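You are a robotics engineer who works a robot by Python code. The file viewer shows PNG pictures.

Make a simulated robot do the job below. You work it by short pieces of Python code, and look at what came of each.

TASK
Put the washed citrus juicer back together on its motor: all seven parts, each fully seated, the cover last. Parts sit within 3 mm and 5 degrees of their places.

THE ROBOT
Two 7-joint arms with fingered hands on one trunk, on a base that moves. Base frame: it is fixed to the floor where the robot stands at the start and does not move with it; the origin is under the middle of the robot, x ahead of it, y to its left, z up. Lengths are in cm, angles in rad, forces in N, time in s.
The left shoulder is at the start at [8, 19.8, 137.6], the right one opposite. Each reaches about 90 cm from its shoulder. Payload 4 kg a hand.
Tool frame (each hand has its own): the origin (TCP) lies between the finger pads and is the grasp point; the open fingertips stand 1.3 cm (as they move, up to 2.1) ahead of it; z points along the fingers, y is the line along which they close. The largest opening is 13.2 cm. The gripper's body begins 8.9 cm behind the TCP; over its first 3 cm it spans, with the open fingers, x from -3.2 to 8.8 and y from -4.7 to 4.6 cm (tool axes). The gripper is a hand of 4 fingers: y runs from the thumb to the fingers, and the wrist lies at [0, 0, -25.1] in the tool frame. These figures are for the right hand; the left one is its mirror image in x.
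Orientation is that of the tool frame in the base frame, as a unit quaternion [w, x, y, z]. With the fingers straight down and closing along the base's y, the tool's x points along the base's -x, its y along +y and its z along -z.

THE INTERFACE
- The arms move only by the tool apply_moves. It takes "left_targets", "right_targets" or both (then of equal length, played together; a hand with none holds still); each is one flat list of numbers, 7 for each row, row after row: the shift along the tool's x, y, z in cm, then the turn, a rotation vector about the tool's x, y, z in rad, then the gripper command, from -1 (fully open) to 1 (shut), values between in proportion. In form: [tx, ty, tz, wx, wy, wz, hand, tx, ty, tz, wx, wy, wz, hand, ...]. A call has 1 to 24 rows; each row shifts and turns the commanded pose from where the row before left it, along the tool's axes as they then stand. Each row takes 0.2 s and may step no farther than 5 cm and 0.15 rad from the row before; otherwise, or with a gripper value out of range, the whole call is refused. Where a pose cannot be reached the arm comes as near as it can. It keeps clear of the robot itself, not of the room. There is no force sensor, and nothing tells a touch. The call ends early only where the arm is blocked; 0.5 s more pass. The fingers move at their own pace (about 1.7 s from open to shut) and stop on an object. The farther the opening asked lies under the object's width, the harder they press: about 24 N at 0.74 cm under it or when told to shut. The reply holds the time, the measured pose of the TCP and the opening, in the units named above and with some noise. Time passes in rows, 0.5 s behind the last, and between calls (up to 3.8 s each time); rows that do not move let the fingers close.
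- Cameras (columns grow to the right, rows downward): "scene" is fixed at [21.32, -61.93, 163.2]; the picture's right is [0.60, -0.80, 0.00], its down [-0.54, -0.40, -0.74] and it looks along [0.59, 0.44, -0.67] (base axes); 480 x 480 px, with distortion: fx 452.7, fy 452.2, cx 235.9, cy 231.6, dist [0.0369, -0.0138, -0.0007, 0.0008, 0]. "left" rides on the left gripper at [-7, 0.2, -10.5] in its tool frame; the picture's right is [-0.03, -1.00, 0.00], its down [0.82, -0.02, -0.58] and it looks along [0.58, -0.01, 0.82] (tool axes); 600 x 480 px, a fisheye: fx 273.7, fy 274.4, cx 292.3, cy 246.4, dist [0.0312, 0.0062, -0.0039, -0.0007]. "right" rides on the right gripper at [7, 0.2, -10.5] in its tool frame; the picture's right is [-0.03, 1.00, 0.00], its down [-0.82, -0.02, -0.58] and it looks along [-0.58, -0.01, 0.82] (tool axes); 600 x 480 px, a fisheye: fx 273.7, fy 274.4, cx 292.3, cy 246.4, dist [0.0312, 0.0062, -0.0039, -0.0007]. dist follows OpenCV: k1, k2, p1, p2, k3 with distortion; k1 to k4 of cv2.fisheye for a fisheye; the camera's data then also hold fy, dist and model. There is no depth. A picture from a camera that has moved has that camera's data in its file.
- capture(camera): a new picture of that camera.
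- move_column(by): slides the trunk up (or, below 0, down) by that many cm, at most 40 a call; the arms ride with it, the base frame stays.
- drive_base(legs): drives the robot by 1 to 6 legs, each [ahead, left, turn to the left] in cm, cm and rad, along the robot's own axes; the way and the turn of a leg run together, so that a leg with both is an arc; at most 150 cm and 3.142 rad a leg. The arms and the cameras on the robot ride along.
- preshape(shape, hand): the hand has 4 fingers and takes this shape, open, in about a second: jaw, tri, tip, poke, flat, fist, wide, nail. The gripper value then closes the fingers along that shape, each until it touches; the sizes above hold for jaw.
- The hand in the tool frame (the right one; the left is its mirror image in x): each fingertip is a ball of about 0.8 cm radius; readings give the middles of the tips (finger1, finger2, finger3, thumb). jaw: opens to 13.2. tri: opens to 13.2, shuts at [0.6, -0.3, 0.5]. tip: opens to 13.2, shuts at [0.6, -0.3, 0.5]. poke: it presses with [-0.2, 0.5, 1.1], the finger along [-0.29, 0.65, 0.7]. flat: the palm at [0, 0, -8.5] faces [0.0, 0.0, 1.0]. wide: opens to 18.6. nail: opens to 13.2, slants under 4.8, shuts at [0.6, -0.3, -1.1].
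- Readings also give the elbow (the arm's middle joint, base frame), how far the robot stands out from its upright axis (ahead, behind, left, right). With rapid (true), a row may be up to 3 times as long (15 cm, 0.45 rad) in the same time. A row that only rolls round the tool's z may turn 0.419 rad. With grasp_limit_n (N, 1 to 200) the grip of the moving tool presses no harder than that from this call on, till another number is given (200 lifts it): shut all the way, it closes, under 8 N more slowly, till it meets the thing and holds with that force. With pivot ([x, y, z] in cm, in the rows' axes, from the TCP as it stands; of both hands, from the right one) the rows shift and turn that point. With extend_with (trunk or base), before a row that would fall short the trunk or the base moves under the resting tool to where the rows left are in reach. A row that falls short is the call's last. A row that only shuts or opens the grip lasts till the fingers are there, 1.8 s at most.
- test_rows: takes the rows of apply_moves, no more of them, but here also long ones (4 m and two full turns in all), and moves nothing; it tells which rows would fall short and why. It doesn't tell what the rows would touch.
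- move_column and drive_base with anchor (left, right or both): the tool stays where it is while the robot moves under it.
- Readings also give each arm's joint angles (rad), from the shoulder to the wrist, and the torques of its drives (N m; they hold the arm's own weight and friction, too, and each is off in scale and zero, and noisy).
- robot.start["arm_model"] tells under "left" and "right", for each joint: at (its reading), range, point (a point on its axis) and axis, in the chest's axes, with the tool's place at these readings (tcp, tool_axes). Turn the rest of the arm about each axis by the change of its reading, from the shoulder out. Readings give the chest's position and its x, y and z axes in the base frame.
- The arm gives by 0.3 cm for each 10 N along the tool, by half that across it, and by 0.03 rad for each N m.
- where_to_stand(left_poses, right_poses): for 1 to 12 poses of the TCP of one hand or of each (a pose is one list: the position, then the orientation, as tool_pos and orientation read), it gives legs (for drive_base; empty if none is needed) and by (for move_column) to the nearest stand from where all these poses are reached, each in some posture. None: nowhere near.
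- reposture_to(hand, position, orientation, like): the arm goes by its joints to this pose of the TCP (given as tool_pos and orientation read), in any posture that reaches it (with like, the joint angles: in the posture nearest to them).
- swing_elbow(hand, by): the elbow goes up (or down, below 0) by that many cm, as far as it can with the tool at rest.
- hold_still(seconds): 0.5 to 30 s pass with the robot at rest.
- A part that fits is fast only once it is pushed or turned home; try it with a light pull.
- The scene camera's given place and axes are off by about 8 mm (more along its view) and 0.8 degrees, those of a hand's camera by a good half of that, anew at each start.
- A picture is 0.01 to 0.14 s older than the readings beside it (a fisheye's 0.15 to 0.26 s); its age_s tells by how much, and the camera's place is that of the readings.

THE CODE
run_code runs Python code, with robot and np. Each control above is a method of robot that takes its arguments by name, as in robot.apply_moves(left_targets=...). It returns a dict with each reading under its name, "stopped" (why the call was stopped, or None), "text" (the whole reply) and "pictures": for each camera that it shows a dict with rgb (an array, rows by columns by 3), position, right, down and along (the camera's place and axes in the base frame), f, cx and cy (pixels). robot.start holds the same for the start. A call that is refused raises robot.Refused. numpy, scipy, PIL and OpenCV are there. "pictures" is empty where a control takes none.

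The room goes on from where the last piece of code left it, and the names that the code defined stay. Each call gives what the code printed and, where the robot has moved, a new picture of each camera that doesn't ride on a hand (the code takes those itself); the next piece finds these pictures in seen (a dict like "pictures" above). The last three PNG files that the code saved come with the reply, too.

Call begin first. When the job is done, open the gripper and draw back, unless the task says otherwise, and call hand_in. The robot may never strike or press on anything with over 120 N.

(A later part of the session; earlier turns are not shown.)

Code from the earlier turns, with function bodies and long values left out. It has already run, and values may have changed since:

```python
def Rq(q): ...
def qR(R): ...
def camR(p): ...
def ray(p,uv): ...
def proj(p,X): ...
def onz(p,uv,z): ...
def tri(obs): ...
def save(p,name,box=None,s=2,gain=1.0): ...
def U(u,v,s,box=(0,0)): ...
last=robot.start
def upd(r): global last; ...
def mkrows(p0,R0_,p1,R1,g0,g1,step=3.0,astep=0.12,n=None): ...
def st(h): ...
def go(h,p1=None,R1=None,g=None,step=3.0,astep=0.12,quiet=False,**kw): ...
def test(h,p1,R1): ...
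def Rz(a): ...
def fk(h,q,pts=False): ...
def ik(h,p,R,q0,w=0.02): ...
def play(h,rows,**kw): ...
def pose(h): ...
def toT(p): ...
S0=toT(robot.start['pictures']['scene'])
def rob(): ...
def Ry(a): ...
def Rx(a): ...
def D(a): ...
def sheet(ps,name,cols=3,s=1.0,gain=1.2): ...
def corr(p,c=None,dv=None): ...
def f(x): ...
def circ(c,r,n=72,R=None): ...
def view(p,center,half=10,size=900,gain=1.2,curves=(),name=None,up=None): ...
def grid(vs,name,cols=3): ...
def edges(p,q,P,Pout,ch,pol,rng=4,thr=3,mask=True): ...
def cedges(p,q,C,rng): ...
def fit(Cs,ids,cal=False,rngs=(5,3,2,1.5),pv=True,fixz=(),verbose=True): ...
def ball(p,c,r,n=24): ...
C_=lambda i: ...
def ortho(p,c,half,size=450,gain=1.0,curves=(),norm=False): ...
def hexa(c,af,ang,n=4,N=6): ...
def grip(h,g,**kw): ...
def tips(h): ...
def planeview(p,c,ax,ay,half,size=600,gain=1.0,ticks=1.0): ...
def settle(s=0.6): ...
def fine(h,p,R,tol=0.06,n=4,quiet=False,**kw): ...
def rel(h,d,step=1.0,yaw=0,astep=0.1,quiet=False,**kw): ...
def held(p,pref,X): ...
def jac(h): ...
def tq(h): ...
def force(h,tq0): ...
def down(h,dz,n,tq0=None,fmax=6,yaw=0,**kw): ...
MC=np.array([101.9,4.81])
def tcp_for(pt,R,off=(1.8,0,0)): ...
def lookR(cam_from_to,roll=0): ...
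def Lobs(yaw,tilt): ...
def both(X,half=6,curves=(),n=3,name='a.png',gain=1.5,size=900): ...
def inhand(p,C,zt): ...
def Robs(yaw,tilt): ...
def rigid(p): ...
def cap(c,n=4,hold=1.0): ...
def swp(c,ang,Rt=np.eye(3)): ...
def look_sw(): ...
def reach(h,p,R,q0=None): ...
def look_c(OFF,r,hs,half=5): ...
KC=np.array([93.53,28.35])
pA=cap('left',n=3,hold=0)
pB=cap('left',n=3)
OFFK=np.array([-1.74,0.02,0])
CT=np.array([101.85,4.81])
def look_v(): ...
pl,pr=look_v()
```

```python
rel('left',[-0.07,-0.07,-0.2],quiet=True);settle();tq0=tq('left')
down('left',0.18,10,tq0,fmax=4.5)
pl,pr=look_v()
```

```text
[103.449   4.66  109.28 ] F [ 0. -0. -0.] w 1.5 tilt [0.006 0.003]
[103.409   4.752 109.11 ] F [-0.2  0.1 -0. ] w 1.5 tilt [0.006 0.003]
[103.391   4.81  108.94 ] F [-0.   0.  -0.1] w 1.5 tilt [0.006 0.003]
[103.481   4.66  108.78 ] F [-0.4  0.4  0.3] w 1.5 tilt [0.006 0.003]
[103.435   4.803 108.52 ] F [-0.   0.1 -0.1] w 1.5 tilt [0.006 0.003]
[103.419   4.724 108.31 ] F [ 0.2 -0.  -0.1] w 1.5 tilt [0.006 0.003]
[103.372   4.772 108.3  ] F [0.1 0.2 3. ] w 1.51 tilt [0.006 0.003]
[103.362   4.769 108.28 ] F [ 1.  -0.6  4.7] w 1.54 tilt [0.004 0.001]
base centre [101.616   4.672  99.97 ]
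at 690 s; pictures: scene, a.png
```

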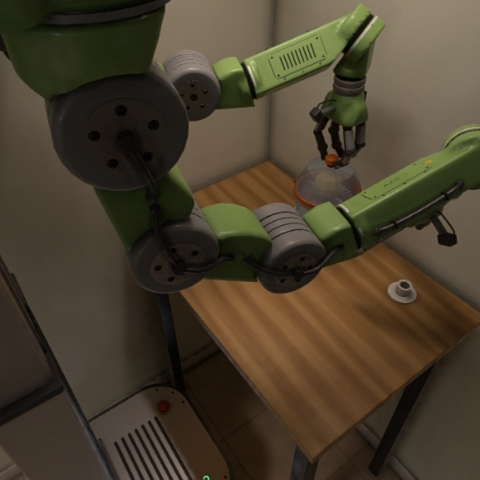

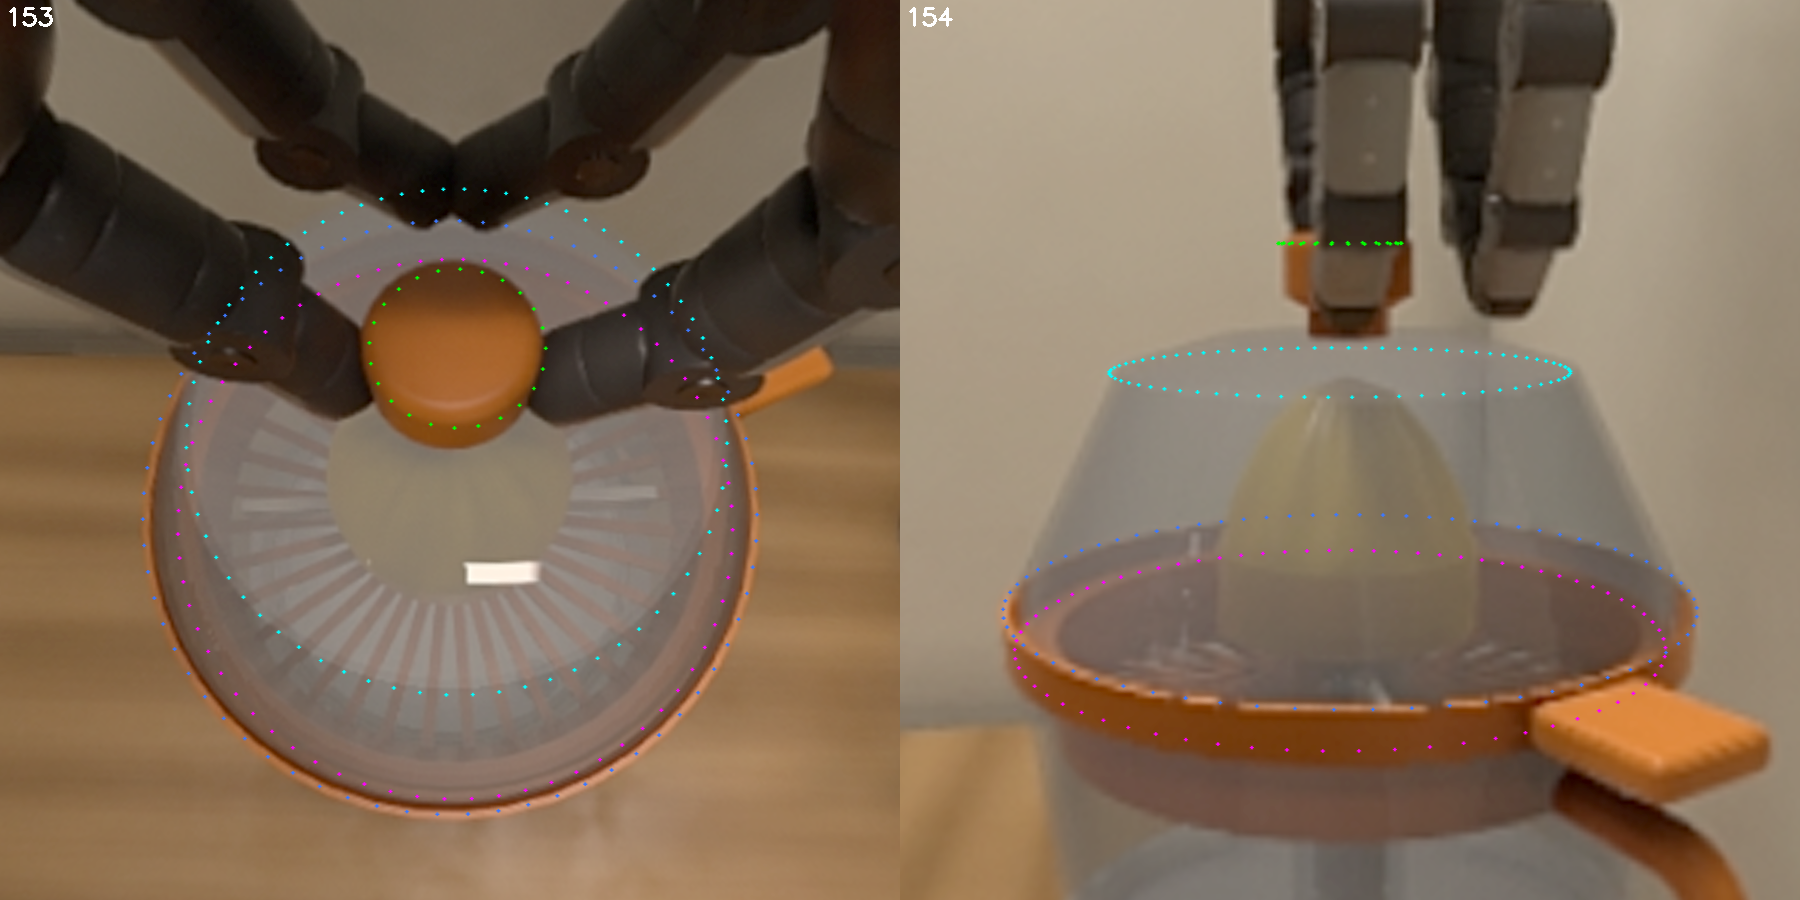

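```python
rel('left',[0,0,0.25],quiet=True)
grip('left',0.4);grip('left',0.1);print(last['left_gripper_width'])
rel('left',[0,0,5],step=0.8)
ps=[cap('left',n=3)]
go('left',(99,17,114),D(2.4),quiet=True); grip('left',-1)
go('left',(98,22,104),Lobs(1.8,0.35),quiet=True); ps.append(cap('left',n=4))
go('left',(89,17,103),Lobs(2.5,0.5),quiet=True); ps.append(cap('left',n=4))
go('right',(98,-14,101),Robs(1.45,0.7),quiet=True); ps.append(cap('right',n=4))
go('right',(89,-7,102),Robs(0.75,0.6),quiet=True); ps.append(cap('right',n=4))
Cf={'srim':dict(x=np.array([*CT,100.84,7.6]),ch='O',pol=1,side=1,maxr=3,thr=3),
'knob':dict(x=np.array([*CT,108.7,1.34]),ch='RB',pol=1,n=24,thr=8,side=1,maxr=4),
'top':dict(x=np.array([*CT,106.0,4.97]),ch='L',pol=1,thr=2,side=-1,smin=0.0,maxr=3),
'motor':dict(x=np.array([*MC,92.48,7.1]),ch='B',pol=1,thr=5,maxr=2,side=-1,smin=0.3)}
fit(Cf,[p['id'] for p in ps],rngs=(4,3,2))
cur=[circ([*CT,100.84],7.6,36),circ([*CT,108.7],1.34,12),circ([*CT,106.0],4.97,36),circ([*MC,92.48],7.1,36)]
grid([view(q,[*CT,100],12,900,gain=1.4,up=(0,0,1),curves=cur) for q in ps[1:]],'a.png',2)
```

```text
5.88
left rel [103.657   4.863 113.28 ] moved [0.283 0.101 4.99 ] z [ 0.006  0.001 -1.   ] w 5.87
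srim [101.816   4.772 100.892   7.613] n 165 mad 0.10
knob [101.742   4.753 108.689   1.33 ] n 31 mad 0.17
top [101.465   5.891 106.036   4.763] n 53 mad 0.68
motor [101.831   4.812  92.53    7.057] n 84 mad 0.07
at 711 s; pictures: scene, a.png
```

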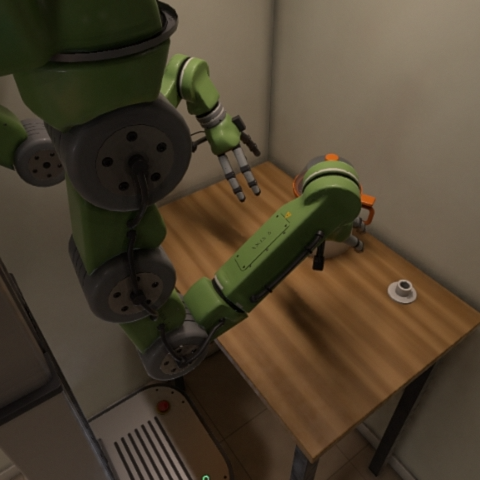

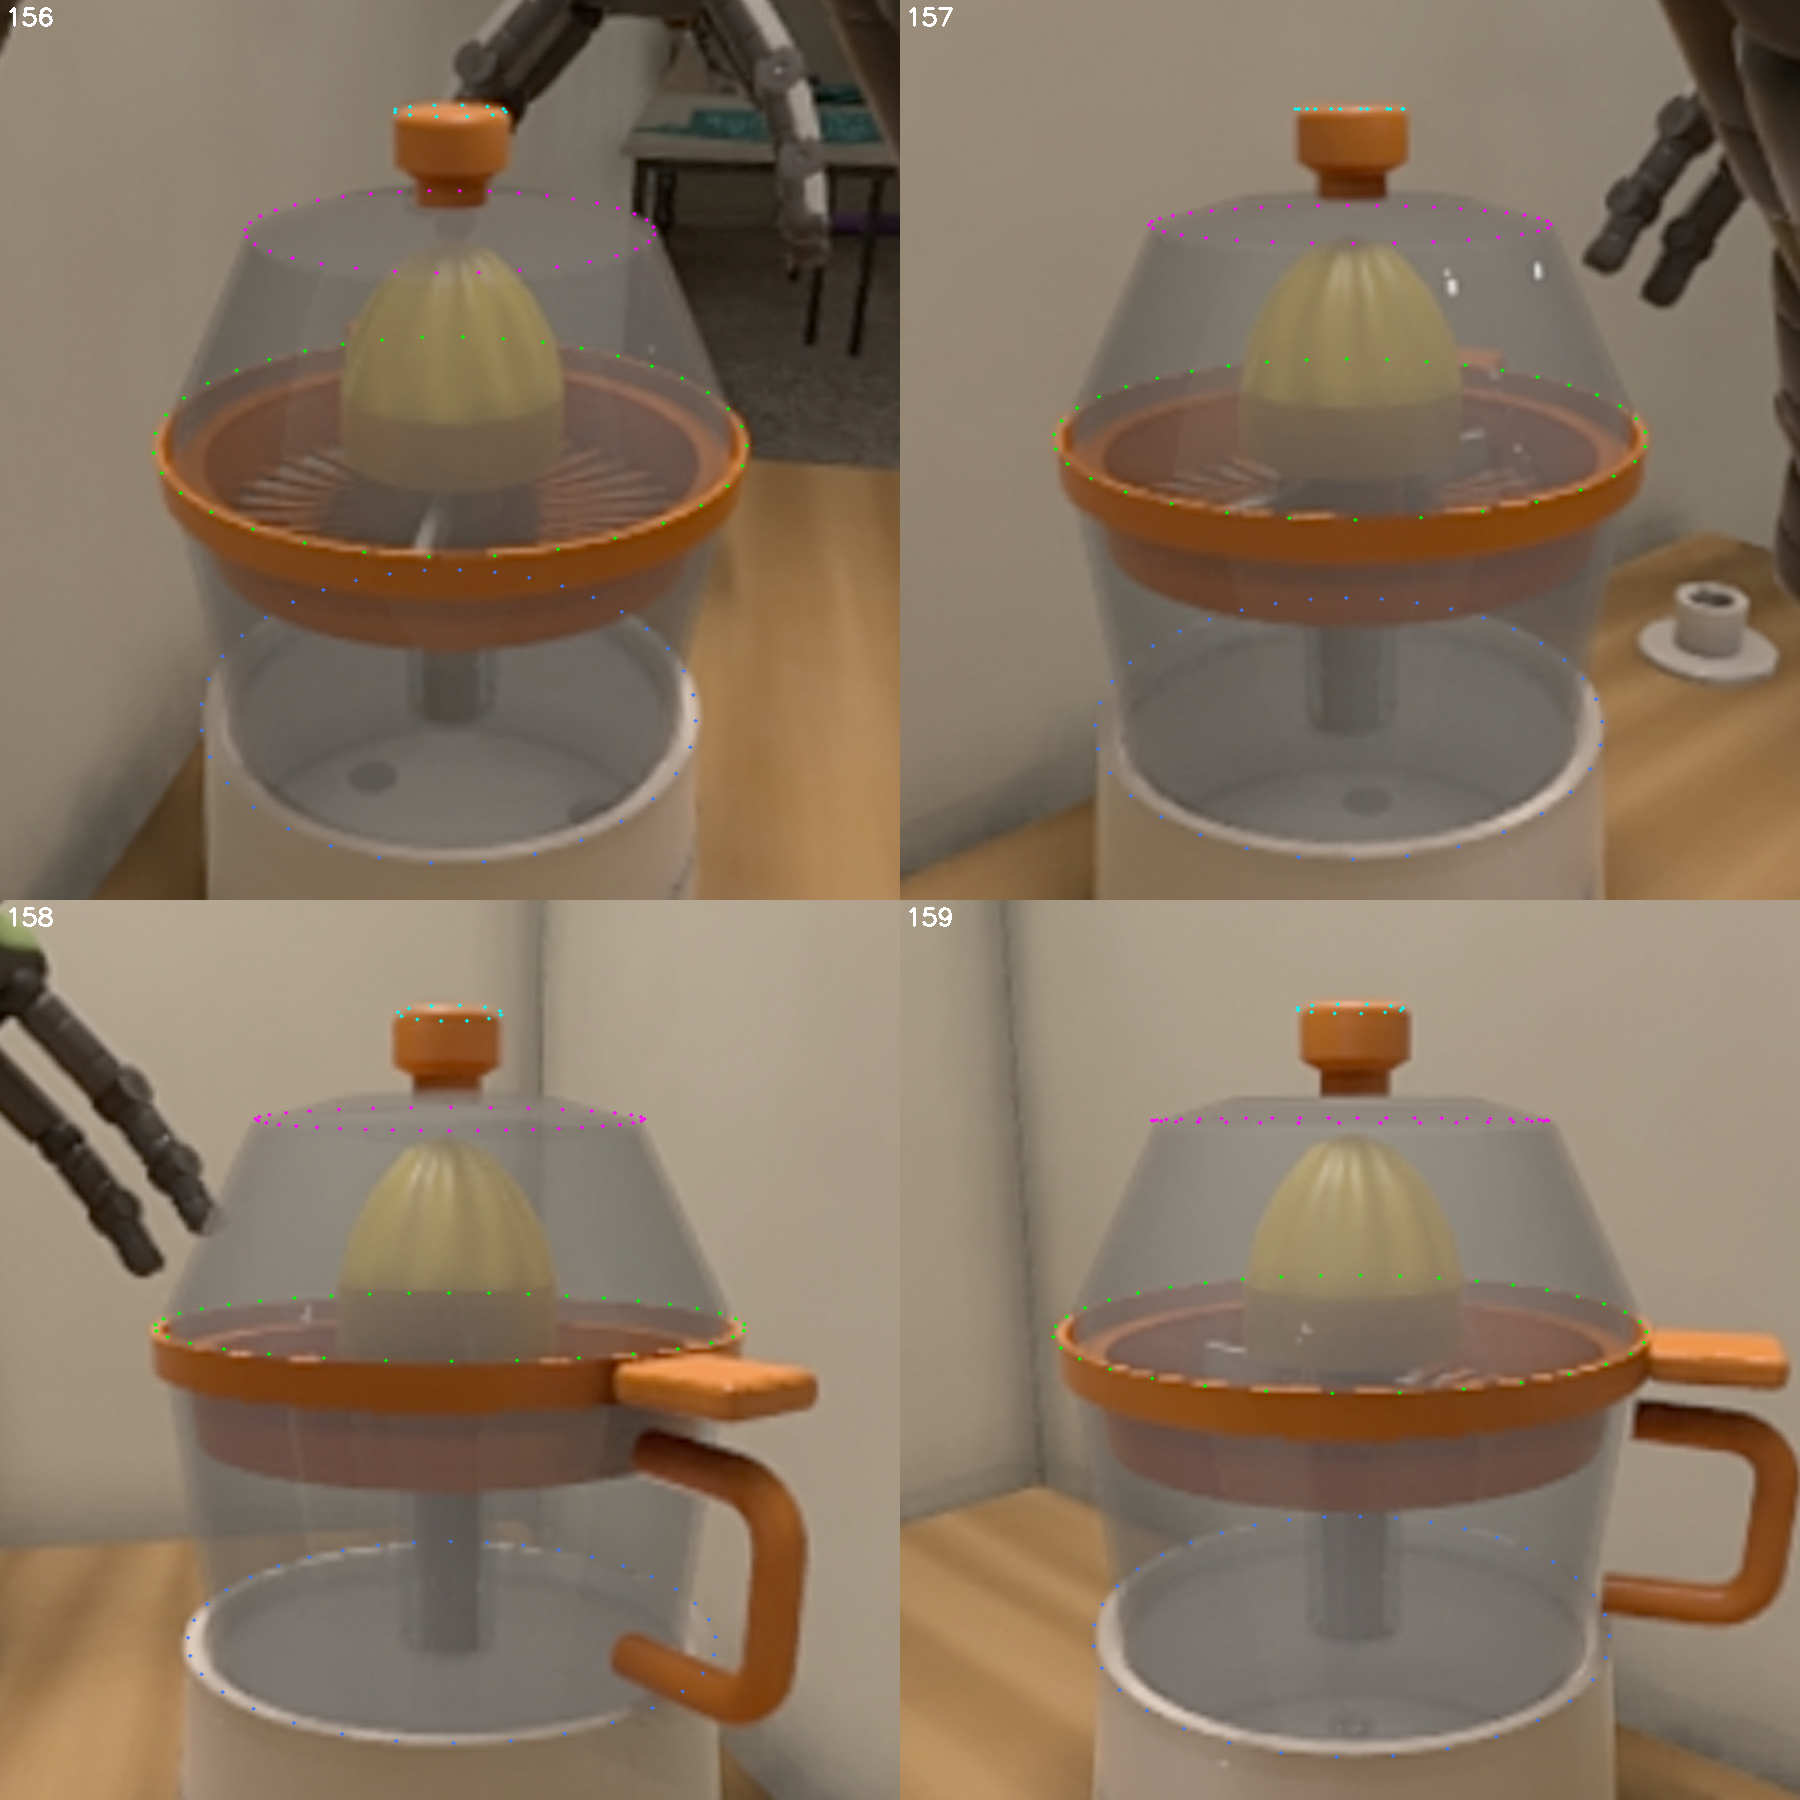

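```python
Cd={'deck':dict(x=np.array([*MC,91.6,6.45]),ch='L',pol=1,thr=4,side=1,smin=0.25,maxr=2.5)}
fit(Cd,[32,34,36,42,44,45,46,50,52,53],rngs=(2.5,2))
print('jug height',93.05-84.87,'-> jug bottom',99.74-(93.05-84.87))
go('left',(82,24,104),D(np.pi),g=-1,quiet=True)
go('right',(80,-20,103),D(0),g=-1,quiet=True)
r=upd(robot.drive_base(legs=[[-18,0,0]])); rob()
settle(3)
s=cap('scene',n=4,hold=0)
save(s,'a.png',(180,110,480,340),4,1.2)
print('stand now',onz(s,(402,293),85.4),'at start',onz(dict(S0),(402,293),85.4)); st('left');st('right')
```

```text
deck [101.795   4.826  91.819   6.424] n 332 mad 0.09
jug height 8.179999999999993 -> jug bottom 91.56
robot [25.344  6.176] 0.0020000000000000018 chest [ 24.917   5.934 143.23 ]
stand now [[107.313 -20.217  85.4  ]] at start [[107.313 -20.217  85.4  ]]
left pos [ 64.037  24.177 104.26 ] z [-0.001  0.004 -1.   ] y [ 0.007 -1.    -0.004] w 13.16 q [-0.054, -0.824, 1.522, 1.264, 2.101, 2.567, 0.593] t 720.9
right pos [ 61.915 -19.943 103.13 ] z [-0.009  0.003 -1.   ] y [0.001 1.    0.003] w 13.11 q [0.213, -0.67, 1.182, 1.546, 1.831, 2.88, 0.045] t 720.9
at 721 s; pictures: scene, a.png
```

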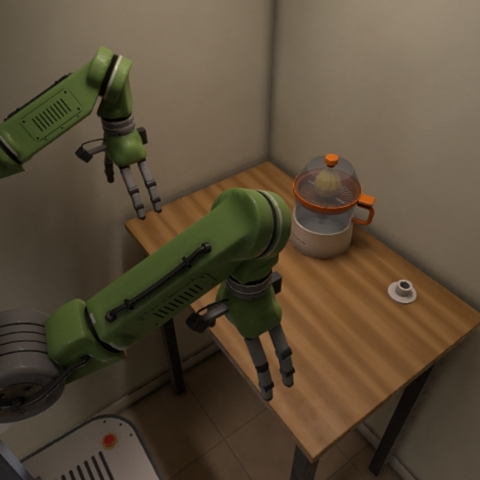

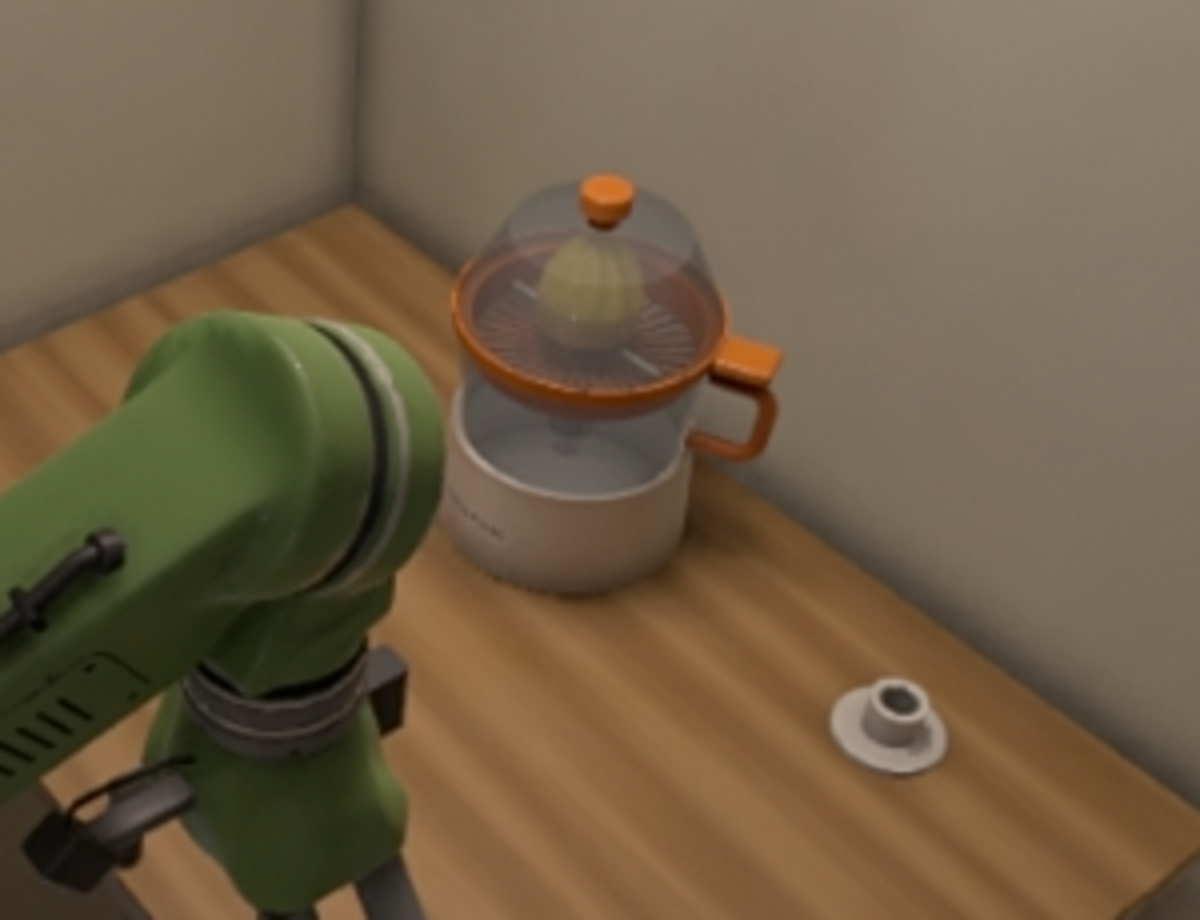

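Request:
hand_in()

```text
Handed in.
```

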